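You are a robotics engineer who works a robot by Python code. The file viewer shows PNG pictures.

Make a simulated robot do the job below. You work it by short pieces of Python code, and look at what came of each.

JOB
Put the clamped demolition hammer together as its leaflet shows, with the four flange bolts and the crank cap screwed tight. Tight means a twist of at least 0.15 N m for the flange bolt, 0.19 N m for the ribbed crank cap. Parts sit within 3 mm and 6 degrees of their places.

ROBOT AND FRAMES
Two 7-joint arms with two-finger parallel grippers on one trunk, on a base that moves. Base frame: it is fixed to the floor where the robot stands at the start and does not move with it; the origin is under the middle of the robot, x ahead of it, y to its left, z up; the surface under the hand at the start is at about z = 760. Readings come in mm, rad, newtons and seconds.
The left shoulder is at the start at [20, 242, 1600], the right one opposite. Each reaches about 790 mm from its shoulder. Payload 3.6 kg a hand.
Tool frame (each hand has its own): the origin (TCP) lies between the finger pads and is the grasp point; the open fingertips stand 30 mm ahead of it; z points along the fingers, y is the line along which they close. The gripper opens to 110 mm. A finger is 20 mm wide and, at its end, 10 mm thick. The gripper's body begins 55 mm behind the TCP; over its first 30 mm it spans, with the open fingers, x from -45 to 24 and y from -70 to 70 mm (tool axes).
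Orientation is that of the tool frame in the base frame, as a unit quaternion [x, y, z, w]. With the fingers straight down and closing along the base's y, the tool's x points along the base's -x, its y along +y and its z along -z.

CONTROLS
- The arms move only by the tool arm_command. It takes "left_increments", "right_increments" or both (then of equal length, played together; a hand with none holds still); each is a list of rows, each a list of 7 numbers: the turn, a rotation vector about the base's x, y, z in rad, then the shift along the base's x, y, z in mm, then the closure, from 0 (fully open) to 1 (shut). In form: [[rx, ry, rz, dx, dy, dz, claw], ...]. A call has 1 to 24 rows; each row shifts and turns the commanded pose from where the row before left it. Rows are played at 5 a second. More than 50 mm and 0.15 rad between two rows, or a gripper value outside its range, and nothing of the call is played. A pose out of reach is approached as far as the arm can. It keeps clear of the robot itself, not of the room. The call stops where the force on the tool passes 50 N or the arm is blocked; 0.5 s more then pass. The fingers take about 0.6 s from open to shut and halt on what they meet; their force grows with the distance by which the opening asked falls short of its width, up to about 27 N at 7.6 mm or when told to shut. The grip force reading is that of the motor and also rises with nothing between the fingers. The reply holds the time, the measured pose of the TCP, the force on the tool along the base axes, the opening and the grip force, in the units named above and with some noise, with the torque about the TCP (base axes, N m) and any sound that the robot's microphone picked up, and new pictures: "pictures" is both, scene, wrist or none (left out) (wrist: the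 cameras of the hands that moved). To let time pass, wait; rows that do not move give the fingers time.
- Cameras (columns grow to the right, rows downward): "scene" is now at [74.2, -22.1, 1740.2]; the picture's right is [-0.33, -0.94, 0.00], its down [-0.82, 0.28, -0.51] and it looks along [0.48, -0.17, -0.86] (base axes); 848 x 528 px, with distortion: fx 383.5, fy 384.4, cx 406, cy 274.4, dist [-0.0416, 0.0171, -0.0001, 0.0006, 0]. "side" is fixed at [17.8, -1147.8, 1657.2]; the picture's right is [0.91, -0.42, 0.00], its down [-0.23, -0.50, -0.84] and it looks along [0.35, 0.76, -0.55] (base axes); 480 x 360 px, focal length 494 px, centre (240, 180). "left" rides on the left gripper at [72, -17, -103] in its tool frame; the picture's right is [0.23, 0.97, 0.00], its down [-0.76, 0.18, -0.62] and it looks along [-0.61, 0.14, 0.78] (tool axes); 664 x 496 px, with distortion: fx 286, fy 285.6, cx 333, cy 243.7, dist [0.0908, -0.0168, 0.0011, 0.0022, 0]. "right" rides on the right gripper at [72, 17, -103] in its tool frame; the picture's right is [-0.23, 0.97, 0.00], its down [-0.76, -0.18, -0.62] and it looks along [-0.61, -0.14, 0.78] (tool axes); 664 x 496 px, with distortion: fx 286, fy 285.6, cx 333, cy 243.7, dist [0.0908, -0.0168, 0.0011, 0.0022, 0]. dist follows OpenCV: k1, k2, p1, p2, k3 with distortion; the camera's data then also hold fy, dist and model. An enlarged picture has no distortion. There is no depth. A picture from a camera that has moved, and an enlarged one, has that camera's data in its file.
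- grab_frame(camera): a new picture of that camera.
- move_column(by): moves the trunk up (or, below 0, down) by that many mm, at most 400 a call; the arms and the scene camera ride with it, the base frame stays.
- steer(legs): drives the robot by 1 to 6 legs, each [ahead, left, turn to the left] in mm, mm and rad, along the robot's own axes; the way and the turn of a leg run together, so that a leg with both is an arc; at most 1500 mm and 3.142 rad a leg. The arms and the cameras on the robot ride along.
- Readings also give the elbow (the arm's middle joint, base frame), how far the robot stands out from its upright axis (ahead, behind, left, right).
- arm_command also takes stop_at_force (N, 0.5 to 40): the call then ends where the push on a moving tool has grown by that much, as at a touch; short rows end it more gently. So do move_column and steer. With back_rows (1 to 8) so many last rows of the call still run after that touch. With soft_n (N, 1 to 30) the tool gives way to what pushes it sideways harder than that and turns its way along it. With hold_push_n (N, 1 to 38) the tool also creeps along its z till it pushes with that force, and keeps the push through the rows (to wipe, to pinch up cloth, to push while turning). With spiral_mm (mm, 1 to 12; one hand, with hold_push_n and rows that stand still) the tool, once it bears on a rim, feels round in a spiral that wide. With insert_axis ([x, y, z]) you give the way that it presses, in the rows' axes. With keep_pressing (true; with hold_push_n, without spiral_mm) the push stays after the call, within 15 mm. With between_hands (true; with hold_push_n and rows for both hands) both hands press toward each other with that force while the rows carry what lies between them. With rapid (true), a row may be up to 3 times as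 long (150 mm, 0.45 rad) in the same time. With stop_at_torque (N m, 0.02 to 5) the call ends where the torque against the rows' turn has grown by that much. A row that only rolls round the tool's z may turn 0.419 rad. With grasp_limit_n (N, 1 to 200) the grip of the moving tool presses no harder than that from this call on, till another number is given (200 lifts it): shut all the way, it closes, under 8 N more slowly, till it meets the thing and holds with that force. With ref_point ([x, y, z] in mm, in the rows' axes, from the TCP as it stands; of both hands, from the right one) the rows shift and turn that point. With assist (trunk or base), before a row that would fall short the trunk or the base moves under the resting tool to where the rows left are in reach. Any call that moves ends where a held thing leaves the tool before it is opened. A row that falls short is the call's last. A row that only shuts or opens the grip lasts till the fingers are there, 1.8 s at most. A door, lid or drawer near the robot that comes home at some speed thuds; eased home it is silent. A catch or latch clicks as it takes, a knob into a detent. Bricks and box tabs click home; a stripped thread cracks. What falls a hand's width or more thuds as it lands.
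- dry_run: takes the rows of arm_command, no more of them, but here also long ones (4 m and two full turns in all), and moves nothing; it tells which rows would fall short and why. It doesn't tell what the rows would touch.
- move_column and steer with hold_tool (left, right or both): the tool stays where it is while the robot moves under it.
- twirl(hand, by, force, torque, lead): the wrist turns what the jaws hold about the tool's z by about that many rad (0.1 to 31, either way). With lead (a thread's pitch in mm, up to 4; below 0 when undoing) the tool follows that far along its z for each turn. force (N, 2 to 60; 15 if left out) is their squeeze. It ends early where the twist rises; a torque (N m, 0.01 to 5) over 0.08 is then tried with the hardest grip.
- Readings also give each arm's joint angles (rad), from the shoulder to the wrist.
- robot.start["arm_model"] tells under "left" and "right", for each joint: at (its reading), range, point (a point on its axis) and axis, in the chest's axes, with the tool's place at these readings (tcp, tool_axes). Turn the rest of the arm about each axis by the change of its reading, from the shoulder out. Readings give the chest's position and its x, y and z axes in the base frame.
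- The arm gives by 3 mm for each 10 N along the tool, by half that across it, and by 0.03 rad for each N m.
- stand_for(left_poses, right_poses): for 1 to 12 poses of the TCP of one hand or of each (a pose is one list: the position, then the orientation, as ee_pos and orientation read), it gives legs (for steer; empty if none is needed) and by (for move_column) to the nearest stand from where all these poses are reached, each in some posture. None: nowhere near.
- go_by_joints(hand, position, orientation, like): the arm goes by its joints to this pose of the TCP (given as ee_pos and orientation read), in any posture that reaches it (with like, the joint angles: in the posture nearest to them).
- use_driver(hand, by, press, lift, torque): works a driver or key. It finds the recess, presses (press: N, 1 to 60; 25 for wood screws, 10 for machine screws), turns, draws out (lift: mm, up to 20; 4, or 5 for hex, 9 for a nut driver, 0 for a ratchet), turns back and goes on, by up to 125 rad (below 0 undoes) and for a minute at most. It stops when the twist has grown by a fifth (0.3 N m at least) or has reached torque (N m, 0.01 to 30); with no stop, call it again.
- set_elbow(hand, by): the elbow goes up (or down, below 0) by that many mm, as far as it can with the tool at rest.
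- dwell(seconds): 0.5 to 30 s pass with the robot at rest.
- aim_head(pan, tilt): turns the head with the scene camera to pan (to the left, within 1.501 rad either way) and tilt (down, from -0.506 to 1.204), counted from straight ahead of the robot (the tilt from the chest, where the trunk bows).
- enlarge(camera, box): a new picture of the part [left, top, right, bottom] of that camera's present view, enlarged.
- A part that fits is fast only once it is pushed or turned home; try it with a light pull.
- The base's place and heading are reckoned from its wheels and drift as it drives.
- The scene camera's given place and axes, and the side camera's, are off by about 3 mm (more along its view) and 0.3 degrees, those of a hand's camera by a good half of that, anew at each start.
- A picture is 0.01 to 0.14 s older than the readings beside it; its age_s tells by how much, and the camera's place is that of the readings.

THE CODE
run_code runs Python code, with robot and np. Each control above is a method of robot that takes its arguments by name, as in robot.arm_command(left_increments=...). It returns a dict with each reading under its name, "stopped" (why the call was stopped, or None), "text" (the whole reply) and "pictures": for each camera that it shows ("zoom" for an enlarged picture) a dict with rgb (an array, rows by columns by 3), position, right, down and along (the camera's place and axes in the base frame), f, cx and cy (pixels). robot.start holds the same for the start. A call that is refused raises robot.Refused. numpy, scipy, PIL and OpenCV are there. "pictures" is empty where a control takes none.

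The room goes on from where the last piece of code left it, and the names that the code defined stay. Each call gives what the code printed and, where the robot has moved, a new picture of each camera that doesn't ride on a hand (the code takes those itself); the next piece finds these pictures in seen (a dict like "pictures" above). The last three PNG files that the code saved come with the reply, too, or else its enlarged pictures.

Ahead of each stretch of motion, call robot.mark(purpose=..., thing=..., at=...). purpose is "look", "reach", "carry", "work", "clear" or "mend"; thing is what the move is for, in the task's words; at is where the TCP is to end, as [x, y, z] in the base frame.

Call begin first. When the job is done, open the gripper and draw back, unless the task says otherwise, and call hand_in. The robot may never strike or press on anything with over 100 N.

Request:
begin()

```text
The code runs in /workdir/runs/start0.
t: 0.0
left_ee_pos: [340.6, 72.5, 1073.8]
left_orientation: [0.0, 1.0, 0.0, 0.0]
left_wrist_force: [0.4, 0.9, 0.5]
left_ft_torque: [0.0, -0.03, 0.01]
left_opening: 110.1
left_finger_force: 0.0
left_joint angles: [0.124, -0.079, -0.466, 1.417, 0.595, -1.901, 1.082]
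left_elbow: [81.2, 207.9, 1296.3]
right_ee_pos: [357.4, -313.5, 1108.5]
right_orientation: [0.0, 1.0, 0.001, 0.0]
right_wrist_force: [0.1, -0.1, 0.7]
right_ft_torque: [-0.01, -0.02, 0.0]
right_opening: 110.1
right_finger_force: 0.1
right_joint angles: [0.101, -0.065, 0.295, 1.614, 2.34, 2.087, 2.133]
right_elbow: [79.4, -229.1, 1292.7]
trunk travel left (down, up): [-714.0, 50.0]
robot x, y, heading: [1.6, -1.8, -0.001]
stands out: [416.0, 281.0, 299.0, 383.0]
chest position: [1.2, -1.1, 1600.6]
chest axes: [[1.0, 0.0, -0.001], [0.0, 1.0, 0.0001], [0.001, -0.0001, 1.0]]
head pan, tilt: [-0.333, 1.04]
at 0 s; pictures: scene, side
```

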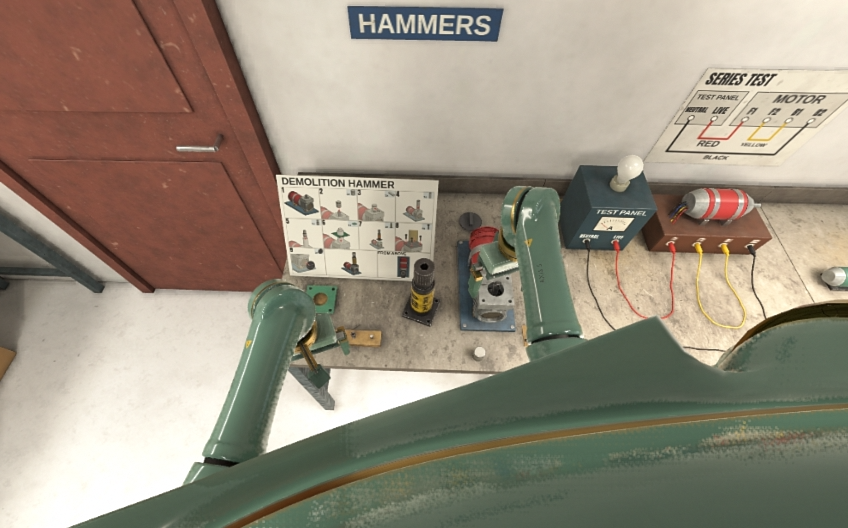

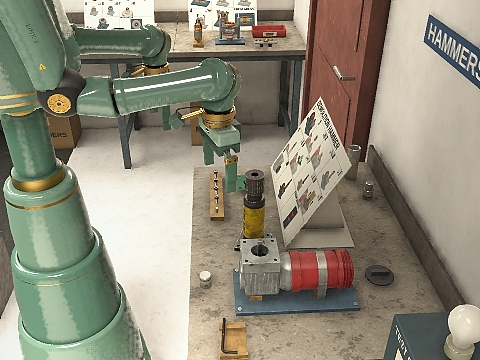

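```python
from PIL import Image
import cv2, os
def save(p,name,scale=1):
    im=Image.fromarray(np.asarray(p['rgb']).astype(np.uint8))
    if scale!=1: im=im.resize((int(im.width*scale),int(im.height*scale)),Image.LANCZOS)
    im.save(name); return name
print(robot.start.keys())
r=robot.enlarge(camera='scene',box=[270,165,450,290])
p=r['pictures']['zoom']; print({k:v for k,v in p.items() if k!='rgb'}, p['rgb'].shape)
save(p,'leaf.png')
L0=robot.grab_frame(camera='left')['pictures']['left']; save(L0,'L0.png',1.5)
R0=robot.grab_frame(camera='right')['pictures']['right']; save(R0,'R0.png',1.5)
print({k:v for k,v in L0.items() if k!='rgb'})
print(robot.start['arm_model'])
```

```text
dict_keys(['stopped', 'text', 't', 'left_ee_pos', 'left_orientation', 'left_wrist_force', 'left_ft_torque', 'left_opening', 'left_finger_force', 'left_joint angles', 'left_elbow', 'right_ee_pos', 'right_orientation', 'right_wrist_force', 'right_ft_torque', 'right_opening', 'right_finger_force', 'right_joint angles', 'right_elbow', 'trunk travel left (down, up)', 'robot x, y, heading', 'stands out', 'chest position', 'chest axes', 'head pan, tilt', 'pictures', 'arm_model'])
{'position': array([  74.2,  -22.1, 1740.2]), 'right': array([-0.3276, -0.9448,  0.    ]), 'down': array([-0.8153,  0.2827, -0.5053]), 'along': array([ 0.4774, -0.1655, -0.863 ]), 'f': 1606.8, 'cx': 618.8, 'cy': 460.9, 'age_s': 0.038} (527, 848, 3)
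{'position': array([ 267. ,   56.4, 1178.6]), 'right': array([-2.273e-01,  9.738e-01, -2.000e-04]), 'down': array([0.7615, 0.1778, 0.6233]), 'along': array([ 0.6071,  0.1415, -0.7819]), 'f': 286.0, 'cx': 333.0, 'cy': 243.7, 'fy': 285.6, 'dist': array([ 0.0908, -0.0168,  0.0011,  0.0022,  0.    ]), 'model': 'radial', 'age_s': 0.044}
{'left': {'at': [0.12392, -0.07906, -0.46583, 1.41808, 0.59586, -1.90066, 1.08263], 'range': [[-1.15192, 2.96706], [-0.40143, 2.56563], [-2.56563, 2.56563], [0.03491, 2.51327], [-2.86234, 2.86234], [-2.86234, 2.86234], [-3.00197, 3.00197]], 'point': [[19.6, 173.8, 0.2], [19.6, 241.8, 0.2], [31.1, 234.4, -92.3], [83.8, 204.1, -304.1], [165.5, 161.9, -333.9], [340.0, 72.9, -335.1], [340.0, 72.9, -390.1]], 'axis': [[0.0, -1.0, 0.0001], [0.9923, 0.0, 0.1238], [-0.1234, 0.0791, 0.9892], [-0.4545, -0.8906, 0.0145], [-0.8907, 0.4546, 0.0064], [-0.7653, -0.4061, 0.4995], [-0.001, 0.0002, 1.0]], 'slides': [False, False, False, False, False, False, False], 'tcp': [340.2, 72.8, -525.1], 'tool_axes': [[-1.0, -0.0001, -0.001], [-0.0001, 1.0, -0.0002], [0.001, -0.0002, -1.0]]}, 'right': {'at': [0.10193, -0.0651, 0.29514, 1.61391, 2.33996, 2.08741, 2.13227], 'range': [[-1.15192, 2.96706], [-0.40143, 2.56563], [-2.56563, 2.56563], [0.03491, 2.51327], [-2.86234, 2.86234], [-2.86234, 2.86234], [-3.00197, 3.00197]], 'point': [[19.6, -173.6, 0.3], [19.6, -241.6, 0.3], [29.1, -235.5, -92.6], [79.1, -229.8, -307.1], [170.7, -255.2, -324.8], [356.5, -312.6, -301.0], [356.5, -312.5, -356.0]], 'axis': [[0.0, -1.0, 0.0001], [-0.9948, 0.0, -0.102], [0.1018, 0.065, -0.9927], [-0.283, -0.9548, -0.0915], [0.9485, -0.2927, 0.1214], [0.7336, 0.4612, -0.4991], [0.0013, 0.0002, -1.0]], 'slides': [False, False, False, False, False, False, False], 'tcp': [356.7, -312.5, -491.0],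 'tool_axes': [[-1.0, -0.0001, -0.0013], [-0.0001, 1.0, 0.0002], [0.0013, 0.0002, -1.0]]}}
at 0 s; pictures: leaf.png, L0.png, R0.png
```

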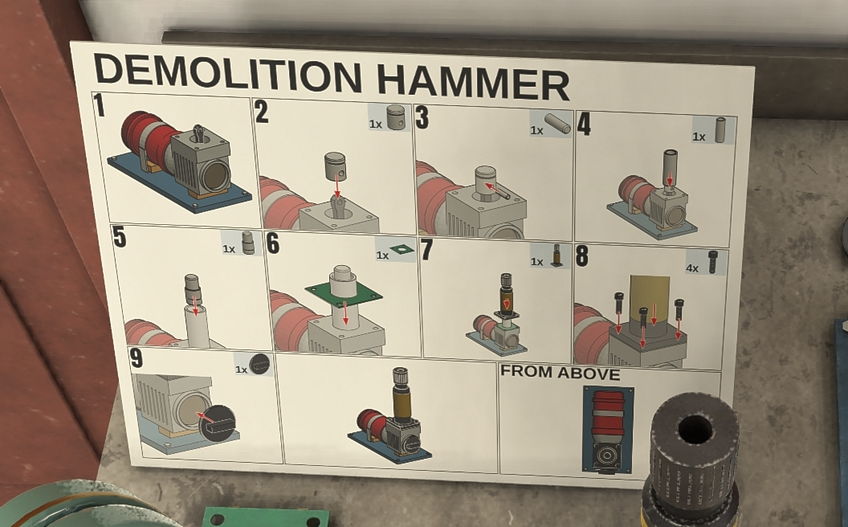

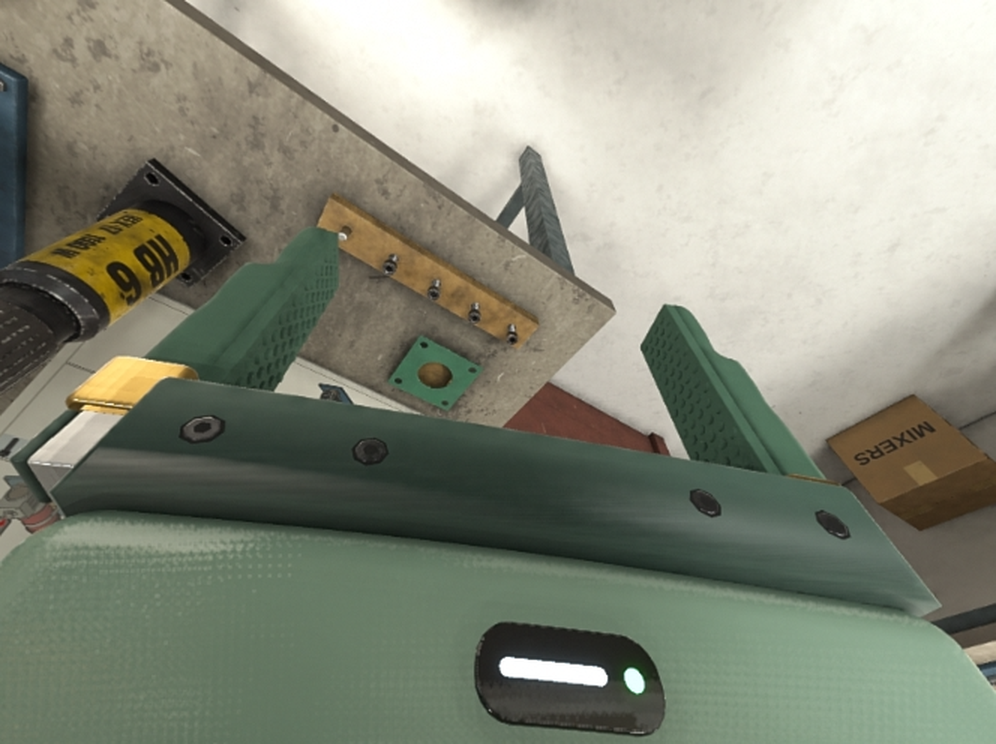

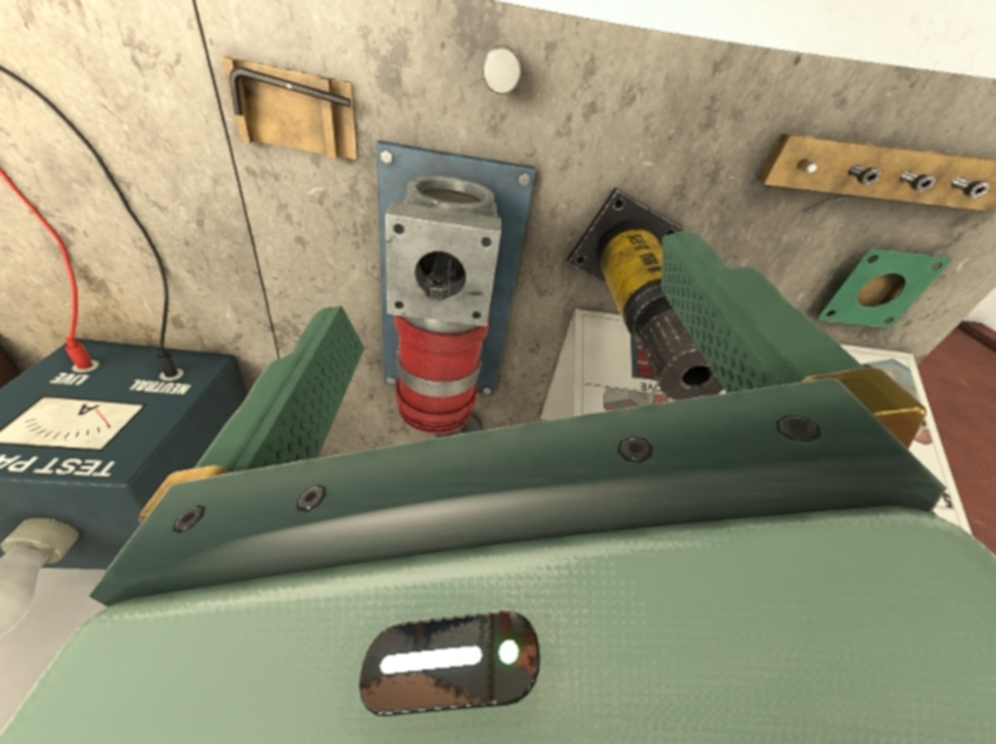

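```python
def zoom(cam,box,name=None):
    p=robot.enlarge(camera=cam,box=[int(round(b)) for b in box])['pictures']['zoom']
    if name: save(p,name)
    return p
a=zoom('scene',[280,182,362,232],'a.png')
b=zoom('scene',[352,184,436,234],'b.png')
c=zoom('scene',[282,212,366,272],'c.png')
```

```text
at 0 s; pictures: a.png, b.png, c.png
```

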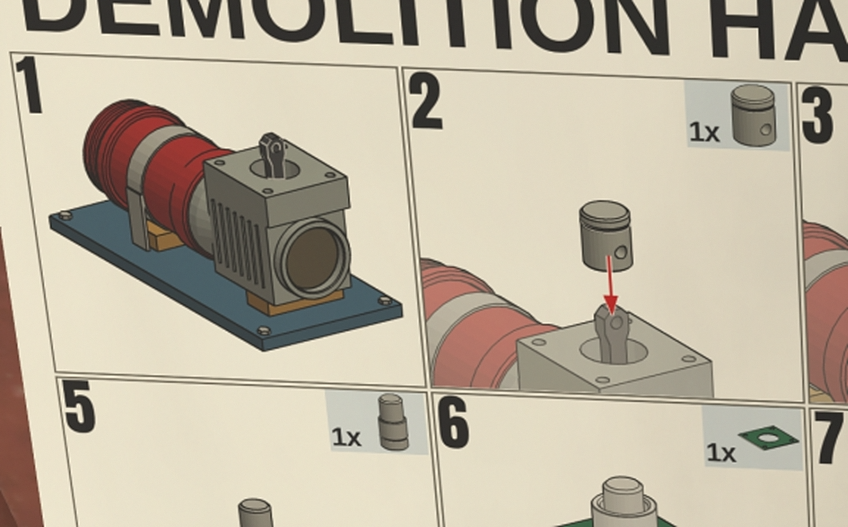

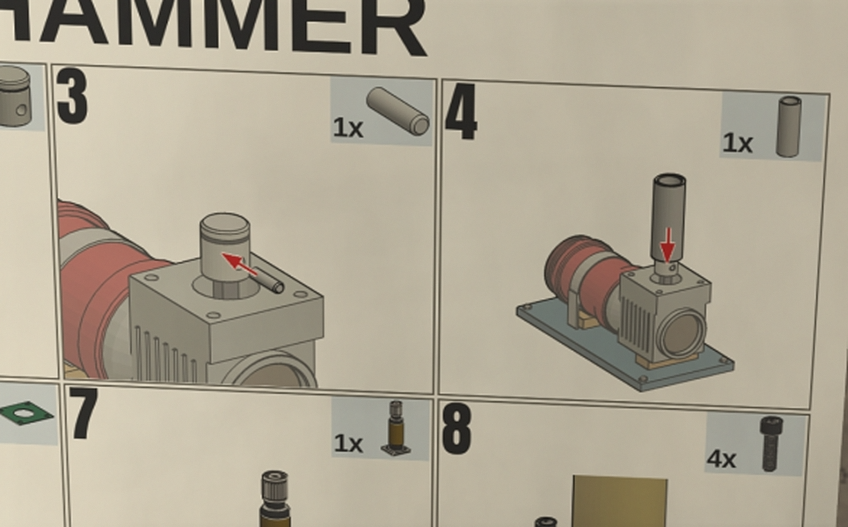

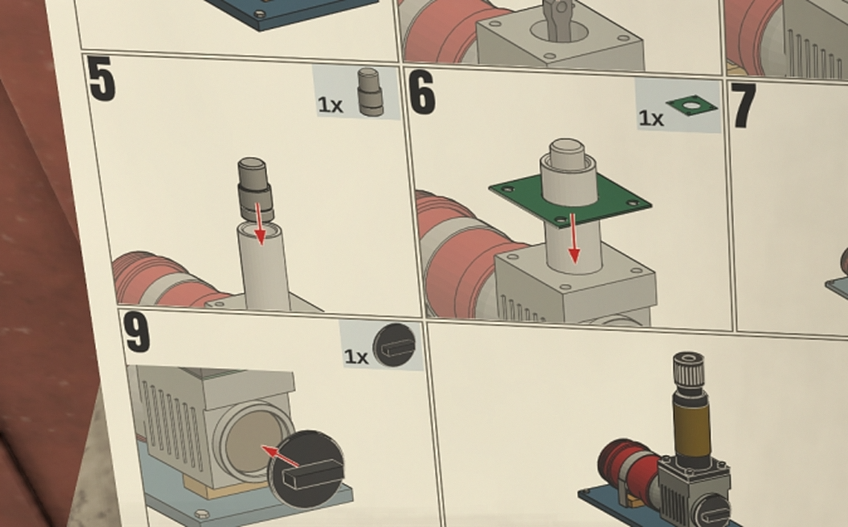

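```python
a=zoom('scene',[352,214,436,274],'a.png')
b=zoom('side',[180,140,400,305],'b.png')
c=zoom('side',[185,230,365,360],'c.png')
```

```text
at 0 s; pictures: a.png, b.png, c.png
```

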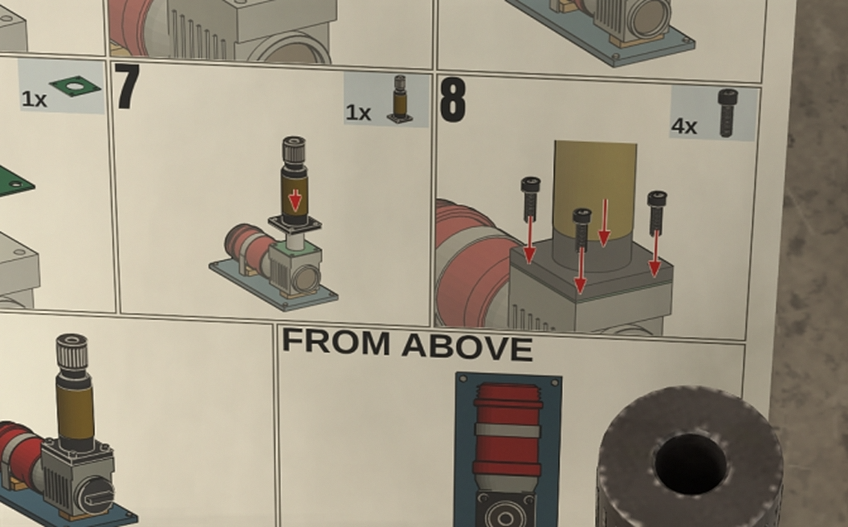

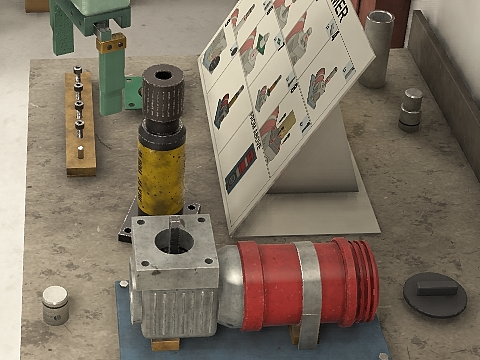

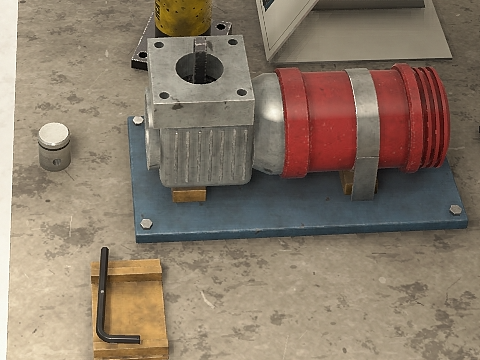

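```python
from scipy.spatial.transform import Rotation as Rot
def ray(p,u,v):
    if 'dist' in p and p.get('dist') is not None:
        K=np.array([[p['f'],0,p['cx']],[0,p.get('fy',p['f']),p['cy']],[0,0,1]])
        xy=cv2.undistortPointsIter(np.array([[[u,v]]],float),K,np.array(p['dist'],float),None,None,(3,100,1e-10))[0,0]
    else:
        xy=np.array([(u-p['cx'])/p['f'],(v-p['cy'])/p.get('fy',p['f'])])
    d=np.array(p['along'])+xy[0]*np.array(p['right'])+xy[1]*np.array(p['down'])
    return np.array(p['position'],float),d/np.linalg.norm(d)
def proj(p,P):
    P=np.atleast_2d(np.array(P,float))-np.array(p['position'])
    c=np.stack([P@np.array(p['right']),P@np.array(p['down']),P@np.array(p['along'])],1)
    x=c[:,0]/c[:,2]; y=c[:,1]/c[:,2]
    if 'dist' in p and p.get('dist') is not None:
        k1,k2,p1,p2,k3=p['dist']; r2=x*x+y*y; s=1+k1*r2+k2*r2**2+k3*r2**3
        x,y=x*s+2*p1*x*y+p2*(r2+2*x*x), y*s+p1*(r2+2*y*y)+2*p2*x*y
    return np.stack([p['cx']+p['f']*x,p['cy']+p.get('fy',p['f'])*y],1).squeeze()
def onz(p,u,v,z):
    o,d=ray(p,u,v); return o+d*(z-o[2])/d[2]
def tri(*obs):
    A=np.zeros((3,3)); b=np.zeros(3); rs=[]
    for p,u,v in obs:
        o,d=ray(p,u,v); M=np.eye(3)-np.outer(d,d); A+=M; b+=M@o; rs.append((o,M))
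    X=np.linalg.solve(A,b)
    return X.round(1),[round(float(np.linalg.norm(M@(X-o))),1) for o,M in rs]
np.set_printoptions(suppress=True,precision=3,linewidth=150)
Z={}
Z['s_house']=zoom('scene',[440,255,550,335],'a.png')
Z['r_house']=zoom('right',[228,95,368,235],'b.png')
Z['d_house']=zoom('side',[225,230,305,290],'c.png')
for k in Z: print(k,Z[k]['rgb'].shape,Z[k]['f'],Z[k]['cx'],Z[k]['cy'])
```

```text
s_house (527, 848, 3) 2516.3 -162.9 127.7
r_house (498, 664, 3) 1039.0 457.4 529.4
d_house (360, 480, 3) 2967.3 90.0 -300.0
at 0 s; pictures: a.png, b.png, c.png
```

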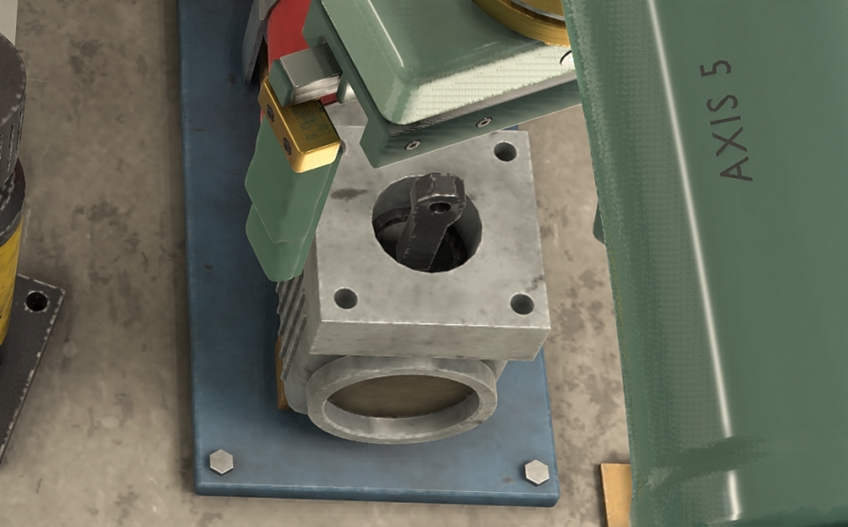

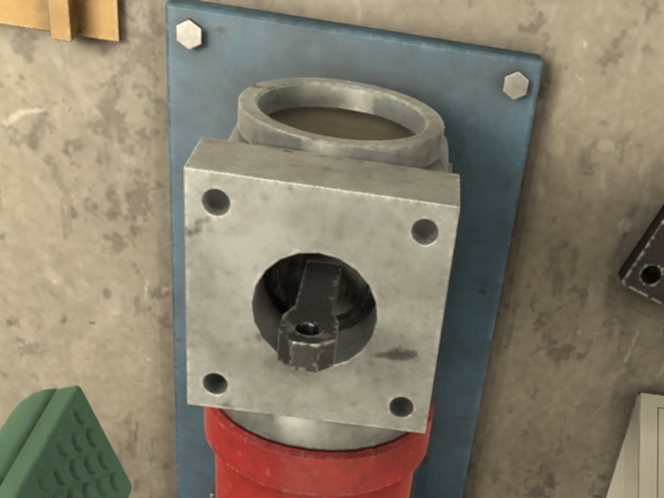

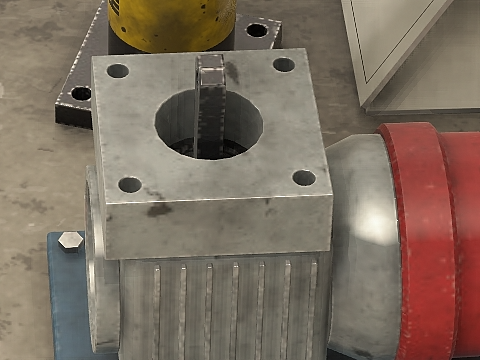

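```python
s,r_,d=Z['s_house'],Z['r_house'],Z['d_house']
H={}
for n,obs in dict(NL=[(s,346,298),(r_,425,231),(d,118,71)],NR=[(s,522,303),(r_,216,202),(d,130,185)],FR=[(s,505,151),(r_,215,383),(d,304,178)],FL=[(r_,402,407),(d,284,65)],
   eye=[(s,440,207),(r_,307,329)],boltL=[(s,221,461),(r_,516,85),(d,71,239)],boltR=[(s,537,471),(r_,189,34)]).items():
    H[n]=tri(*obs); print(n,H[n], [tri(obs[i],obs[j])[0] for i in range(len(obs)) for j in range(i)])
Z['s_pist']=zoom('scene',[455,335,505,370],'a.png')
Z['r_pist']=zoom('right',[300,15,370,80],'b.png')
Z['d_pist']=zoom('side',[180,260,235,300],'c.png')
```

```text
NL (array([ 408.6, -337.2,  895.2]), [2.5, 3.6, 3.4]) [array([ 402.1, -332.1,  916.3]), array([ 406.9, -339.2,  895.9]), array([ 409.7, -334.8,  891.9])]
NR (array([ 385.1, -398.5,  894.6]), [2.8, 3.5, 3.5]) [array([ 375.1, -385.7,  928.9]), array([ 383.2, -400.3,  895.9]), array([ 385.6, -396.4,  891.9])]
FR (array([ 446.1, -422.4,  894.8]), [2.6, 3.3, 3.5]) [array([ 428.3, -404.8,  936.1]), array([ 444.3, -424.1,  895.7]), array([ 446.7, -420.7,  892.6])]
FL (array([ 470.9, -359.1,  892.5]), [3.1, 3.1]) [array([ 470.9, -359.1,  892.5])]
eye (array([ 411.4, -368. ,  946.5]), [0.1, 0.1]) [array([ 411.4, -368. ,  946.5])]
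boltL (array([ 404.6, -301.7,  776.4]), [2.4, 4.0, 3.9]) [array([ 402. , -299.6,  791.4]), array([ 402.6, -303.6,  777.2]), array([ 405.8, -298.9,  772. ])]
boltR (array([ 356.1, -417.1,  791.3]), [2.6, 2.6]) [array([ 356.1, -417.1,  791.3])]
at 0 s; pictures: a.png, b.png, c.png
```

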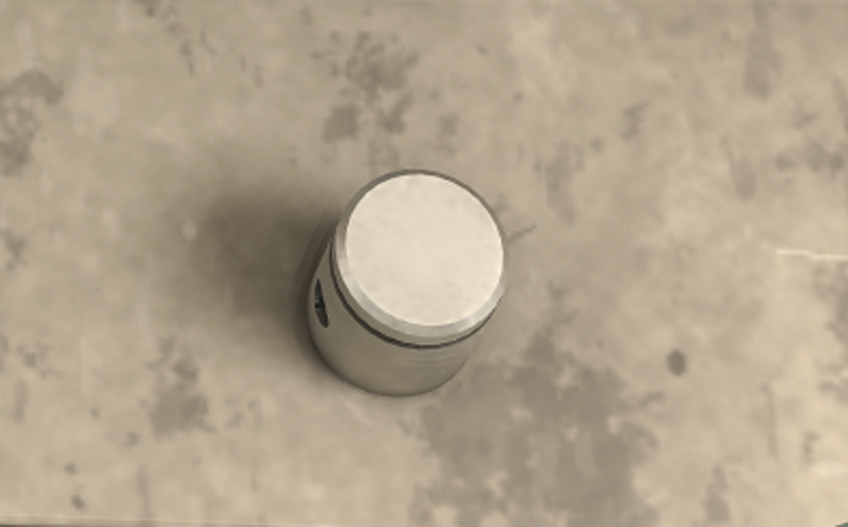

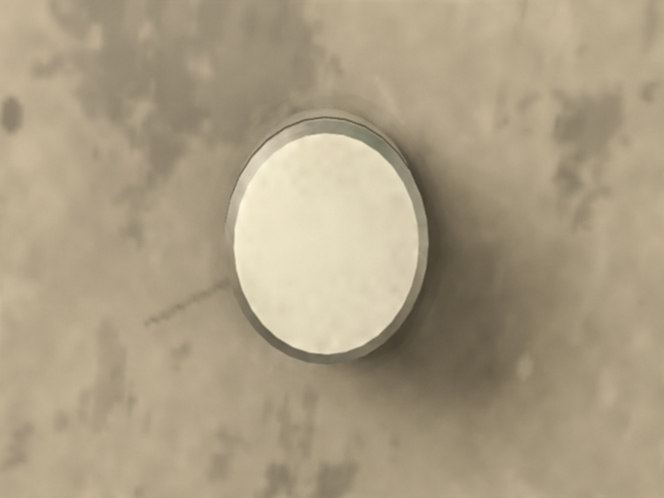

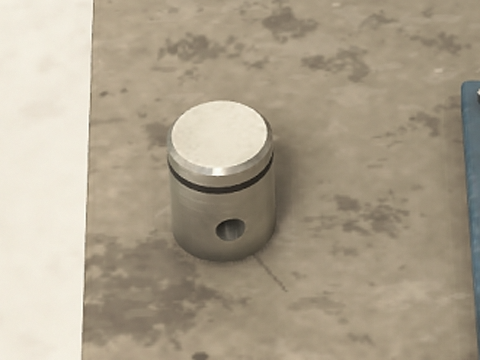

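```python
Z['r_rack']=zoom('right',[500,70,664,230],'a.png')
Z['l_rack']=zoom('left',[200,120,380,280],'b.png')
Z['d_rack']=zoom('side',[190,160,270,225],'c.png')
```

```text
at 0 s; pictures: a.png, b.png, c.png
```

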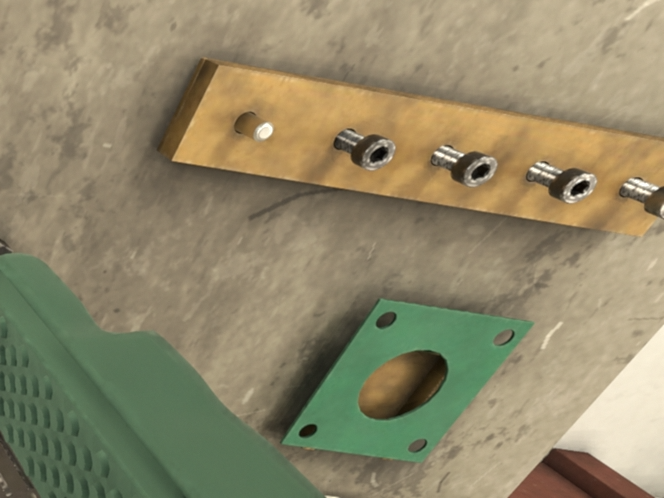

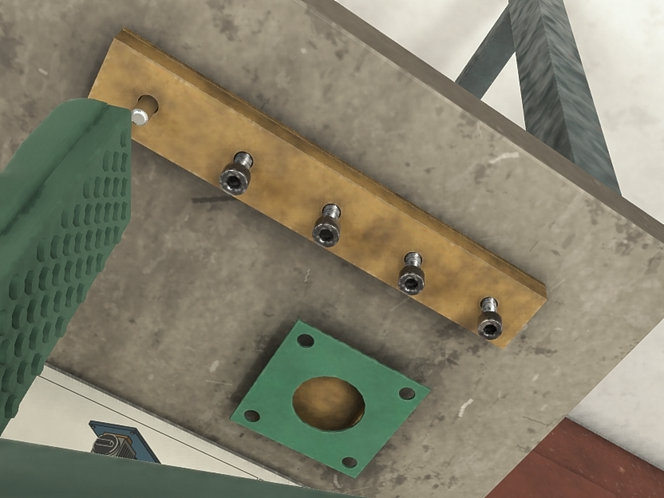

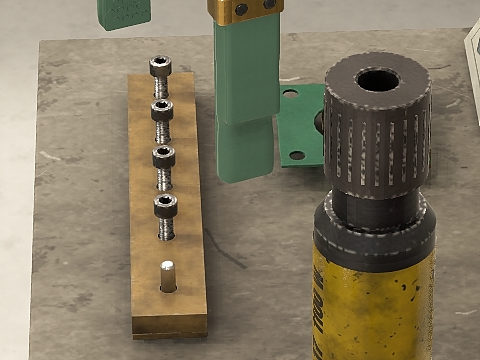

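```python
Z['r_key']=zoom('right',[135,25,250,115],'a.png')
Z['d_back']=zoom('side',[325,135,405,210],'b.png')
Z['d_cap']=zoom('side',[345,250,415,300],'c.png')
```

```text
at 0 s; pictures: a.png, b.png, c.png
```

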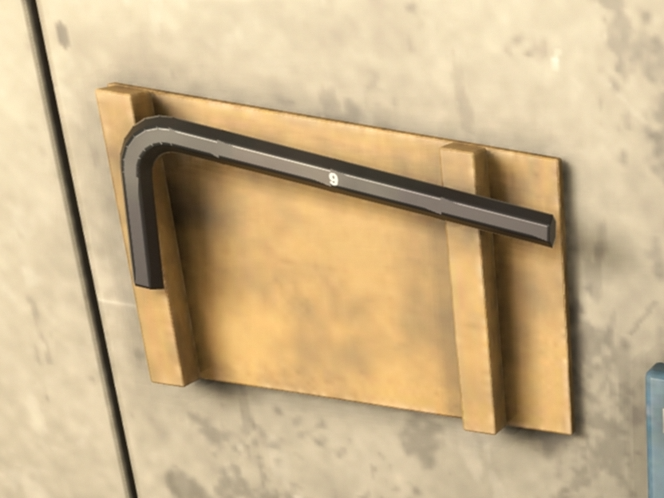

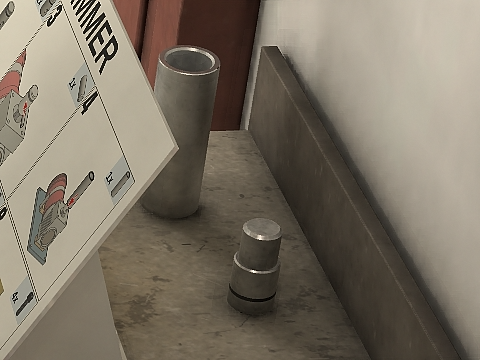

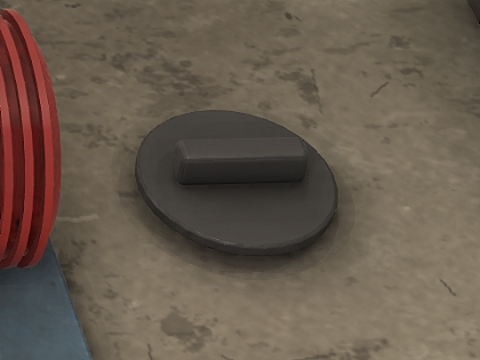

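```python
Z['s_rack']=zoom('scene',[290,265,450,365],'a.png')
Z['s_cap']=zoom('scene',[440,200,510,245],'b.png')
Z['d_key']=zoom('side',[200,305,274,360],'c.png')
```

```text
at 0 s; pictures: a.png, b.png, c.png
```

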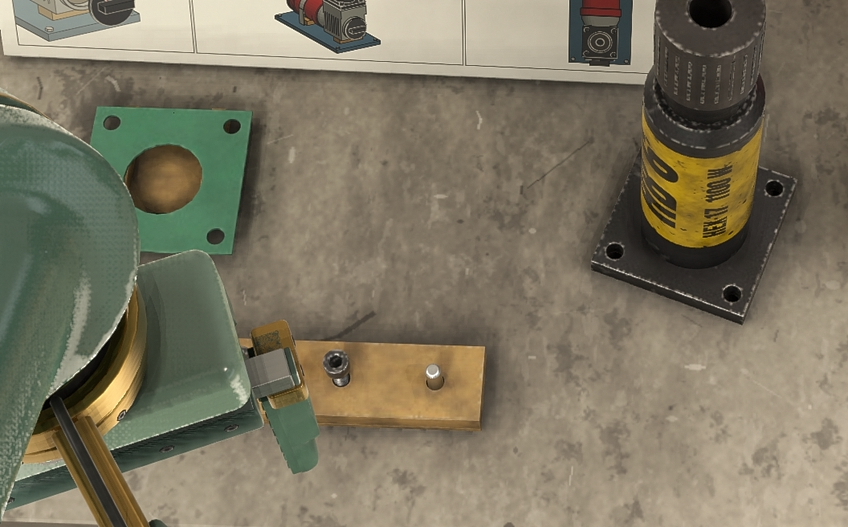

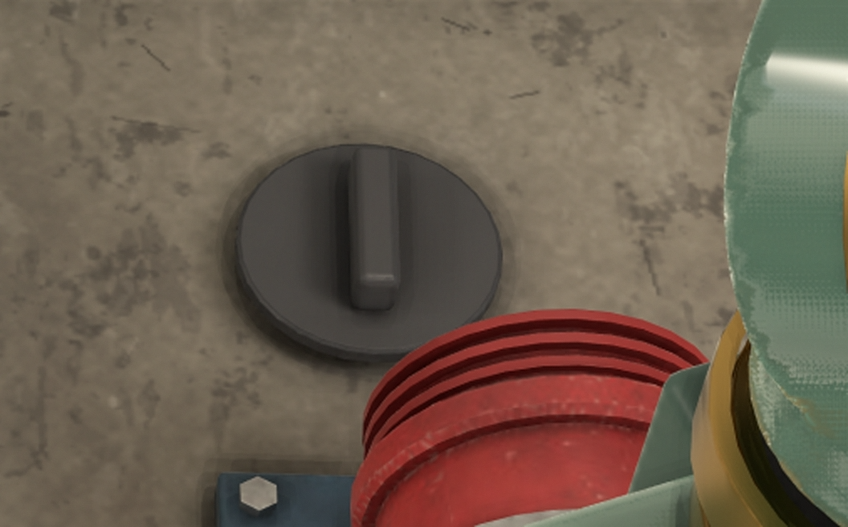

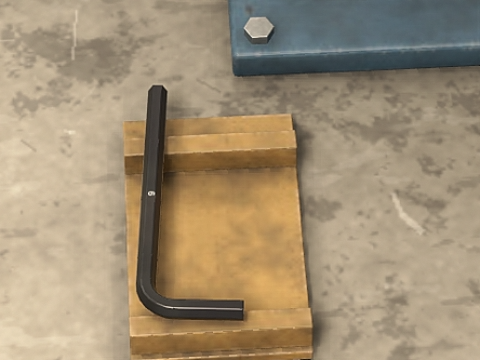

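```python
Z['r_bar']=zoom('right',[365,115,500,275],'a.png')
Z['l_bar']=zoom('left',[0,90,180,270],'b.png')
Z['d_bar']=zoom('side',[215,162,295,260],'c.png')
```

```text
at 0 s; pictures: a.png, b.png, c.png
```

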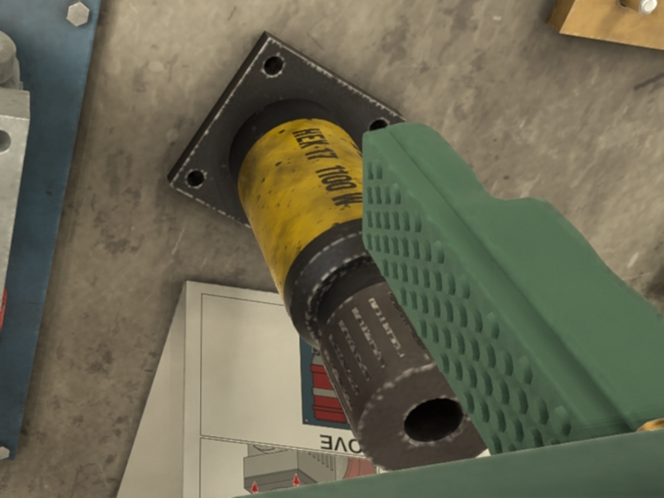

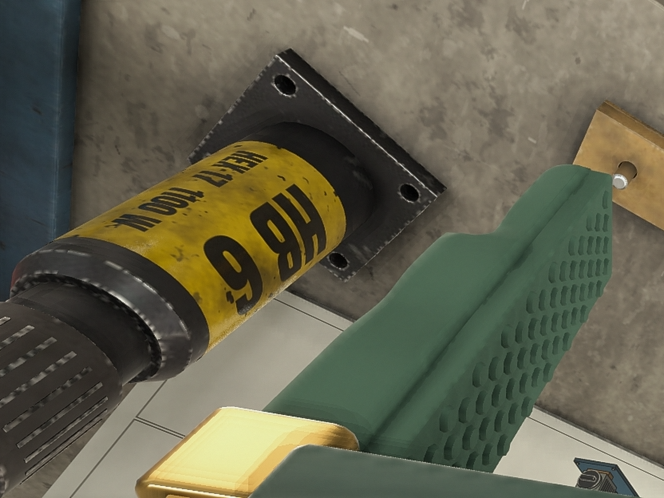

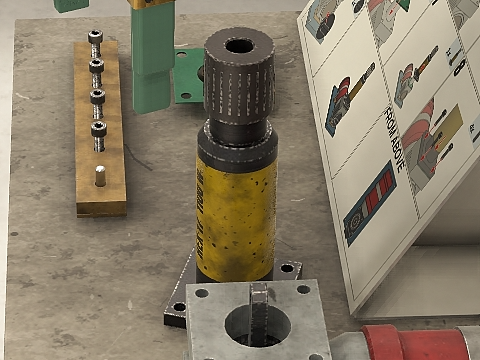

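```python
from scipy.optimize import least_squares
OBS=[]  # (cam, pic, name,u,v,sigma_px)
def add(cam,p,pts,sig=1.5):
    for n,(u,v) in pts.items(): OBS.append((cam,p,n,u,v,sig))
add('scene',Z['s_house'],dict(NL=(346,298),NR=(522,303),FR=(505,151),eye=(440,207),boltL=(221,461),boltR=(537,471),fl3=(36,301)))
add('right',Z['r_house'],dict(NL=(425,231),NR=(216,202),FR=(215,383),FL=(402,407),eye=(307,329),boltL=(516,85),boltR=(189,34),fl3=(651,274)))
add('side',Z['d_house'],dict(NL=(118,71),NR=(130,185),FR=(304,178),FL=(284,65),boltL=(71,239),fl2=(81,93),fl3=(257,30)))
add('scene',Z['s_pist'],dict(pist=(425,250)),2)
add('right',Z['r_pist'],dict(pist=(326,243)),2)
add('side',Z['d_pist'],dict(pist=(219,134)),2)
add('right',Z['r_rack'],dict(pin=(263,131),b1=(379,154),b2=(481,170),b3=(579,187),gNR=(386,319),gNL=(504,338),gFR=(308,430),gFL=(418,445)))
add('left',Z['l_rack'],dict(pin=(138,117),b1=(234,181),b2=(326,234),b3=(411,282),b4=(490,327),gNR=(305,340),gNL=(407,393),gFR=(252,415),gFL=(349,462)))
add('side',Z['d_rack'],dict(pin=(167,265),b1=(166,200),b2=(163,151),b3=(162,104),b4=(160,61),gNR=(297,155),gNL=(290,93),btop=(377,80)))
add('scene',Z['s_rack'],dict(pin=(432,369),b1=(336,361),gFL=(112,122),gFR=(232,126),gNR=(215,236),fl1=(614,250),fl2=(732,293),fl3=(774,188)))
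add('right',Z['r_bar'],dict(fl2=(273,65),fl3=(195,178),btop=(433,420)))
add('left',Z['l_bar'],dict(fl2=(285,85),fl1=(409,192),fl4=(338,261)))
add('right',Z['r_key'],dict(keynum=(333,180)))
add('side',Z['d_key'],dict(keynum=(151,193),boltR=(259,28)))
CAMS=['scene','side','left','right']
CAL={c:np.zeros(6) for c in CAMS}
def corr(p,cam,c=None):
    c=CAL[cam] if c is None else c
    R=np.stack([p['right'],p['down'],p['along']],1)
    U,_,Vt=np.linalg.svd(R); R=U@Vt
    q=dict(p); R2=R@Rot.from_rotvec(c[:3]).as_matrix()
    q['right'],q['down'],q['along']=R2.T; q['position']=np.array(p['position'])+R@c[3:]
    return q
PT={}
def bundle(extra=None,verbose=True):
    names=sorted({o[2] for o in OBS if sum(1 for k in OBS if k[2]==o[2])>=2})
    obs=[o for o in OBS if o[2] in names]
    X0=[PT[n] if n in PT else tri(*[(corr(o[1],o[0]),o[3],o[4]) for o in obs if o[2]==n])[0] for n in names]
    pics=[]; 
    for o in obs:
        key=(o[0],)+tuple(np.round(o[1]['position'],2))
        if key not in pics: pics.append(key)
    hp=[k for k in pics if k[0] in('left','right')]
    def unpack(x):
        return {c:x[6*i:6*i+6] for i,c in enumerate(CAMS)},{k:x[24+6*i:30+6*i] for i,k in enumerate(hp)},dict(zip(names,x[24+6*len(hp):].reshape(-1,3)))
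    groups={}
    for o in obs: groups.setdefault(id(o[1]),[]).append(o)
    def res(x):
        C,J,P=unpack(x); out=[]
        for g in groups.values():
            cam,p=g[0][0],g[0][1]; key=(cam,)+tuple(np.round(p['position'],2))
            q=corr(p,cam,C[cam]+J.get(key,0))
            uv=np.atleast_2d(proj(q,[P[o[2]] for o in g]))
            out.append(((uv-np.array([o[3:5] for o in g]))/np.array([o[5] for o in g])[:,None]).ravel())
        for c in CAMS:
            s=np.array([.004]*3+[2.5,2.5,4]) if c in('scene','side') else np.array([.0025]*3+[1.3,1.3,2])
            out.append(C[c]/s)
        for k in hp: out.append(J[k]/np.array([.001]*3+[.3]*3))
        if extra: out.append(np.array(extra(P),float))
        return np.concatenate(out)
    x0=np.concatenate([CAL[c] for c in CAMS]+[np.zeros(6*len(hp))]+[np.ravel(X0)])
    sol=least_squares(res,x0,x_scale='jac',loss='soft_l1',f_scale=2)
    C,J,P=unpack(sol.x); CAL.update(C); PT.update(P)
    r=res(sol.x); i=0
    cov=np.linalg.inv(sol.jac.T@sol.jac); sd=np.sqrt(np.diag(cov))[24+6*len(hp):].reshape(-1,3)
    for g in groups.values():
        for o in g:
            if np.hypot(*r[i:i+2])>2.5: print('bad',o[0],o[2],r[i:i+2]*o[5])
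            i+=2
    print('rms',np.sqrt(np.mean(r[:i]**2)))
    if verbose:
        for c in CAMS: print(c,np.degrees(C[c][:3]),C[c][3:])
        for n,s in zip(names,sd): print(n,P[n].round(1),s.round(1))
def ex(P):
    e=[(P[a][2]-P['NL'][2])/.2 for a in('NR','FR','FL')]+[(P[a][2]-P['b1'][2])/.3 for a in('b2','b3','b4')]+[(P[a][2]-P['gNR'][2])/.3 for a in('gNL','gFR','gFL')]+[(P['boltL'][2]-P['boltR'][2])/.3]+[(P[a][2]-P['fl1'][2])/.3 for a in('fl2','fl3')]
    return e
bundle(ex)
for a,b in [('NL','NR'),('NR','FR'),('FR','FL'),('FL','NL'),('gNL','gNR'),('gNR','gFR'),('gFR','gFL'),('gFL','gNL'),('fl1','fl2'),('fl2','fl3'),('boltL','boltR'),('pin','b1'),('b1','b2'),('b2','b3'),('b3','b4')]:
    v=PT[b]-PT[a]; print(a,b,round(np.linalg.norm(v),1),round(np.degrees(np.arctan2(v[1],v[0])),1))
```

```text
bad side fl3 [-33.171  87.971]
rms 5.463963733628692
scene [-0.009 -0.201  0.247] [-2.129  0.814 -3.552]
side [ 0.097  0.07  -0.028] [ 1.408 -0.509  0.907]
left [-0.011 -0.058 -0.026] [-0.924  0.544  1.716]
right [ 0.09   0.071 -0.057] [-0.23  -1.069 -1.862]
FL [ 471.8 -358.6  893.1] [1.6 1.4 1.9]
FR [ 447.4 -420.3  893.1] [1.6 1.5 1.9]
NL [ 410.  -334.6  893.1] [1.5 1.3 1.9]
NR [ 386.  -396.2  893.1] [1.5 1.4 1.9]
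b1 [472.6  -5.7 797.7] [1.9 1.4 2.6]
b2 [489.9  39.3 797.7] [2.  1.5 2.7]
b3 [507.6  83.7 797.7] [2.  1.7 2.7]
b4 [524.8 128.4 797.7] [2.2 1.9 2.7]
boltL [ 406.1 -298.5  773.6] [1.6 1.4 2.3]
boltR [ 358.6 -419.7  773.6] [1.6 1.5 2.3]
btop [ 498.  -207.5  985.7] [2.  1.4 2.1]
eye [ 424.3 -376.1  914.9] [2.7 2.1 5.2]
fl1 [ 494.7 -161.3  771.2] [1.9 1.4 2.5]
fl2 [ 451.3 -211.3  771.2] [1.7 1.3 2.4]
fl3 [ 501.8 -254.3  771.3] [1.9 1.4 2.5]
gFL [657.4  73.3 774.5] [2.6 1.7 2.8]
gFR [633.1  11.8 774.4] [2.5 1.6 2.8]
gNL [596.   97.4 774.4] [2.4 1.8 2.8]
gNR [571.5  35.8 774.4] [2.2 1.6 2.8]
keynum [ 292.6 -475.3  779.1] [1.5 1.6 2.2]
pin [455.1 -50.6 789.6] [1.8 1.4 2.5]
pist [ 318.5 -301.3  794.6] [1.5 1.3 2.3]
NL NR 66.1 -111.3
NR FR 66.0 -21.5
FR FL 66.3 68.4
FL NL 66.3 158.8
gNL gNR 66.3 -111.7
gNR gFR 66.1 -21.3
gFR gFL 66.1 68.4
gFL gNL 66.0 158.6
fl1 fl2 66.2 -131.0
fl2 fl3 66.3 -40.4
boltL boltR 130.2 -111.4
pin b1 49.0 68.7
b1 b2 48.2 68.9
b2 b3 47.7 68.3
b3 b4 47.9 69.0
at 0 s; pictures: none, as the robot has not moved
```

```python
for i,o in enumerate(OBS):
    if o[0]=='side' and o[2]=='fl3': OBS[i]=(o[0],o[1],'fl4')+o[3:]
bundle(ex,False)
CAMOF={'s':'scene','r':'right','l':'left','d':'side'}
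def C(k): return corr(Z[k],CAMOF[k[0]])
HC=np.mean([PT[k] for k in('NL','NR','FL','FR')],0); a=np.radians(-21.4)
e1=np.array([np.cos(a),np.sin(a),0]); e2=np.array([-np.sin(a),np.cos(a),0]); ez=np.array([0,0,1.])
def B(P): P=np.array(P)-[HC[0],HC[1],0]; return np.array([P@e1,P@e2,P[2]]).round(1)
def W(u,v,z): return np.array([HC[0],HC[1],0])+u*e1+v*e2+z*ez
print('HC',HC)
for n in PT: print(n,B(PT[n]))
def height(p,u,v,xy):
    o,d=ray(p,u,v); t=((np.array(xy[:2])-o[:2])@d[:2])/(d[:2]@d[:2]); return o+t*d
def width(p,a,b,P):
    o,d1=ray(p,*a); o,d2=ray(p,*b); return np.linalg.norm(np.array(P)-o)*np.arccos(d1@d2)
# table height from marks
print('table',tri((C('s_pist'),677,362),(C('r_pist'),12,114)), tri((C('d_pist'),286,290),(C('r_pist'),146,324)))
p=C('d_back'); cyl=onz(p,172,203,760); print('cyl',cyl,B(cyl),height(p,189,59,cyl),width(p,(158,57),(220,62),cyl+[0,0,110]))
st=onz(p,250,300,760); print('str',st,B(st),height(p,262,229,st),width(p,(233,258),(279,264),st+[0,0,35]),width(p,(242,228),(282,231),st+[0,0,60]))
p=C('d_pist'); print('pist dia',width(p,(167,152),(274,148),PT['pist']))
print('cap',tri((C('d_cap'),182,150),(C('s_cap'),375,277)),tri((C('d_cap'),302,147),(C('s_cap'),373,150)))
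p=C('d_bar'); 
for nm,a_,b_,z in [('chuck',(204,60),(274,58),975),('body',(197,150),(278,148),900),('neck',(211,130),(266,128),925)]: print(nm,width(p,a_,b_,[498,-207,z]))
print('key',tri((C('r_key'),551,229),(C('d_key'),157,90)),tri((C('r_key'),148,287),(C('d_key'),244,309)))
print('bore',width(C('d_house'),(155,124),(263,122),HC))
# leaflet corners
sc=corr(robot.start['pictures']['scene'],'scene'); sd=corr(robot.start['pictures']['side'],'side')
for nm,o in dict(TR=[(sc,439,180),(sd,352,167)],TL=[(sc,276,175),(sd,319,97)],BR=[(sc,432,281),(sd,286,247)]).items():
    X,e=tri(*o); print(nm,X,B(X),e)
print('edge',B(onz(sd,190,300,760)),B(onz(sd,194,167,760)),'back',B(onz(C('d_back'),248,131,760)),B(onz(C('d_back'),362,358,760)))
```

```text
rms 0.2401727617810429
HC [ 428.865 -377.182  893.31 ]
FL [ 33.1  33.2 893.3]
FR [ 33.  -33.1 893.3]
NL [-33.1  32.9 893.3]
NR [-33.  -33.1 893.3]
b1 [-95.1 361.9 797.8]
b2 [-95.4 410.1 797.9]
b3 [-95.1 457.8 797.8]
b4 [-95.5 505.7 797.8]
boltL [-49.9  65.1 773.6]
boltR [-49.8 -65.1 773.6]
btop [  2.  182.9 986.3]
eye [ -4.5  -0.5 914.6]
fl1 [-17.4 225.2 770.7]
fl2 [-39.7 162.9 770.8]
fl3 [ 22.6 141.  770.7]
gFL [ 47.9 502.7 774.7]
gFR [ 47.8 436.7 774.6]
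gNL [-17.9 502.8 774.6]
gNR [-18.2 436.6 774.6]
keynum [ -90.9 -141.   778.9]
pin [-94.9 313.7 789.6]
pist [-130.4   30.5  794.5]
fl4 [ 44.9 202.8 771. ]
table (array([ 294.6, -345.4,  758.3]), [0.0, 0.0]) (array([ 325.7, -332.5,  759. ]), [0.2, 0.2])
cyl [944.193 -40.782 760.   ] [357.1 501.2 760. ] [941.906 -38.877 874.718] 40.86063487307657
str [ 921.351 -159.597  760.   ] [379.1 382.3 760. ] [ 921.127 -159.393  815.861] 29.145831458793584 24.966379335594702
pist dia 30.1646622676529
cap (array([ 710.5, -452.2,  783.4]), [0.1, 0.1]) (array([ 751.1, -469.7,  783.5]), [0.3, 0.3])
chuck 48.409160955453196
body 57.83613933973539
neck 38.86900680303839
key (array([ 313.1, -432.8,  776.2]), [0.1, 0.1]) (array([ 302.6, -529.3,  776.4]), [0.1, 0.1])
bore 41.74421304901277
TR [ 705.9 -325.1 1021.6] [ 238.9  149.6 1021.6] [0.9, 0.9]
TL [ 859.7   65.3 1024.4] [ 239.7  569.2 1024.4] [1.9, 1.9]
BR [ 567.8 -266.7  766.8] [ 89.  153.6 766.8] [0.5, 0.5]
edge [-167.9  -18.2  760. ] [-168.8  596.   760. ] back [436.9 594.3 760. ] [432.6 315.3 760. ]
at 0 s; pictures: none, as the robot has not moved
```

```python
def frame(zdir,xhint):
    z=np.array(zdir,float); z/=np.linalg.norm(z); x=np.array(xhint,float); x=x-z*(x@z); x/=np.linalg.norm(x)
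    return Rot.from_matrix(np.stack([x,np.cross(z,x),z],1))
def pose(P,R): return [float(v) for v in P]+[float(v) for v in R.as_quat()]
Rd=frame(-ez,-e1)
def tilt(az,t,camup=True):
    # fingers point down, leaning toward horizontal bench direction az (deg) by t deg
    h=np.cos(np.radians(az))*e1+np.sin(np.radians(az))*e2
    z=-ez*np.cos(np.radians(t))+h*np.sin(np.radians(t))
    x=h*np.cos(np.radians(t))+ez*np.sin(np.radians(t))
    return frame(z,x if camup else -x)
for nm,kw in dict(cylL=dict(left_poses=[pose(W(357,501,870),Rd)]),cylR=dict(right_poses=[pose(W(357,501,870),Rd)]),
   both=dict(left_poses=[pose(W(357,501,870),Rd)],right_poses=[pose(W(379,382,830),Rd)]),
   cap=dict(right_poses=[pose(W(312,32,800),Rd)]),
   pist=dict(right_poses=[pose(W(-130,30,805),Rd)]),
   pinH=dict(right_poses=[pose(W(-50,0,915),tilt(0,90))]),
   capH=dict(right_poses=[pose(W(-90,0,840),tilt(0,90))])).items():
    try: r=robot.stand_for(**kw); print(nm,r['text'])
    except Exception as e: print(nm,'ERR',e)
print(robot.dry_run(left_increments=[[0,0,0,*(W(357,501,1100)-robot.start['left_ee_pos']),0],[0,0,0,0,0,-230,0]])['text'])
print([m for m in dir(robot) if not m.startswith('_')])
```

```text
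cylL legs: [[225.0, 0.0, 0.0], [0.0, 0.0, -1.047]]
by: -500.0
cylR legs: [[225.0, 0.0, 0.0], [0.0, 0.0, 1.047]]
by: -500.0
both legs: [[825.0, 375.0, 0.0], [0.0, 0.0, -1.047]]
by: -500.0
cap legs: [[225.0, 0.0, 0.0]]
by: -500.0
pist legs: []
by: -300.0
pinH legs: []
by: -300.0
capH legs: []
by: -300.0
left hand would fall short: row 1, 2 (row 1: the arm is stretched; short by 467.0 mm and 0.0 rad; no clear posture reaches the last pose from here; it does with the base 600.0 mm ahead and 0.0 to the left and the trunk moved by -300.0; with assist the robot looks for a place from which the rows are in reach)
['Refused', 'start']
at 0 s; pictures: scene, side
```

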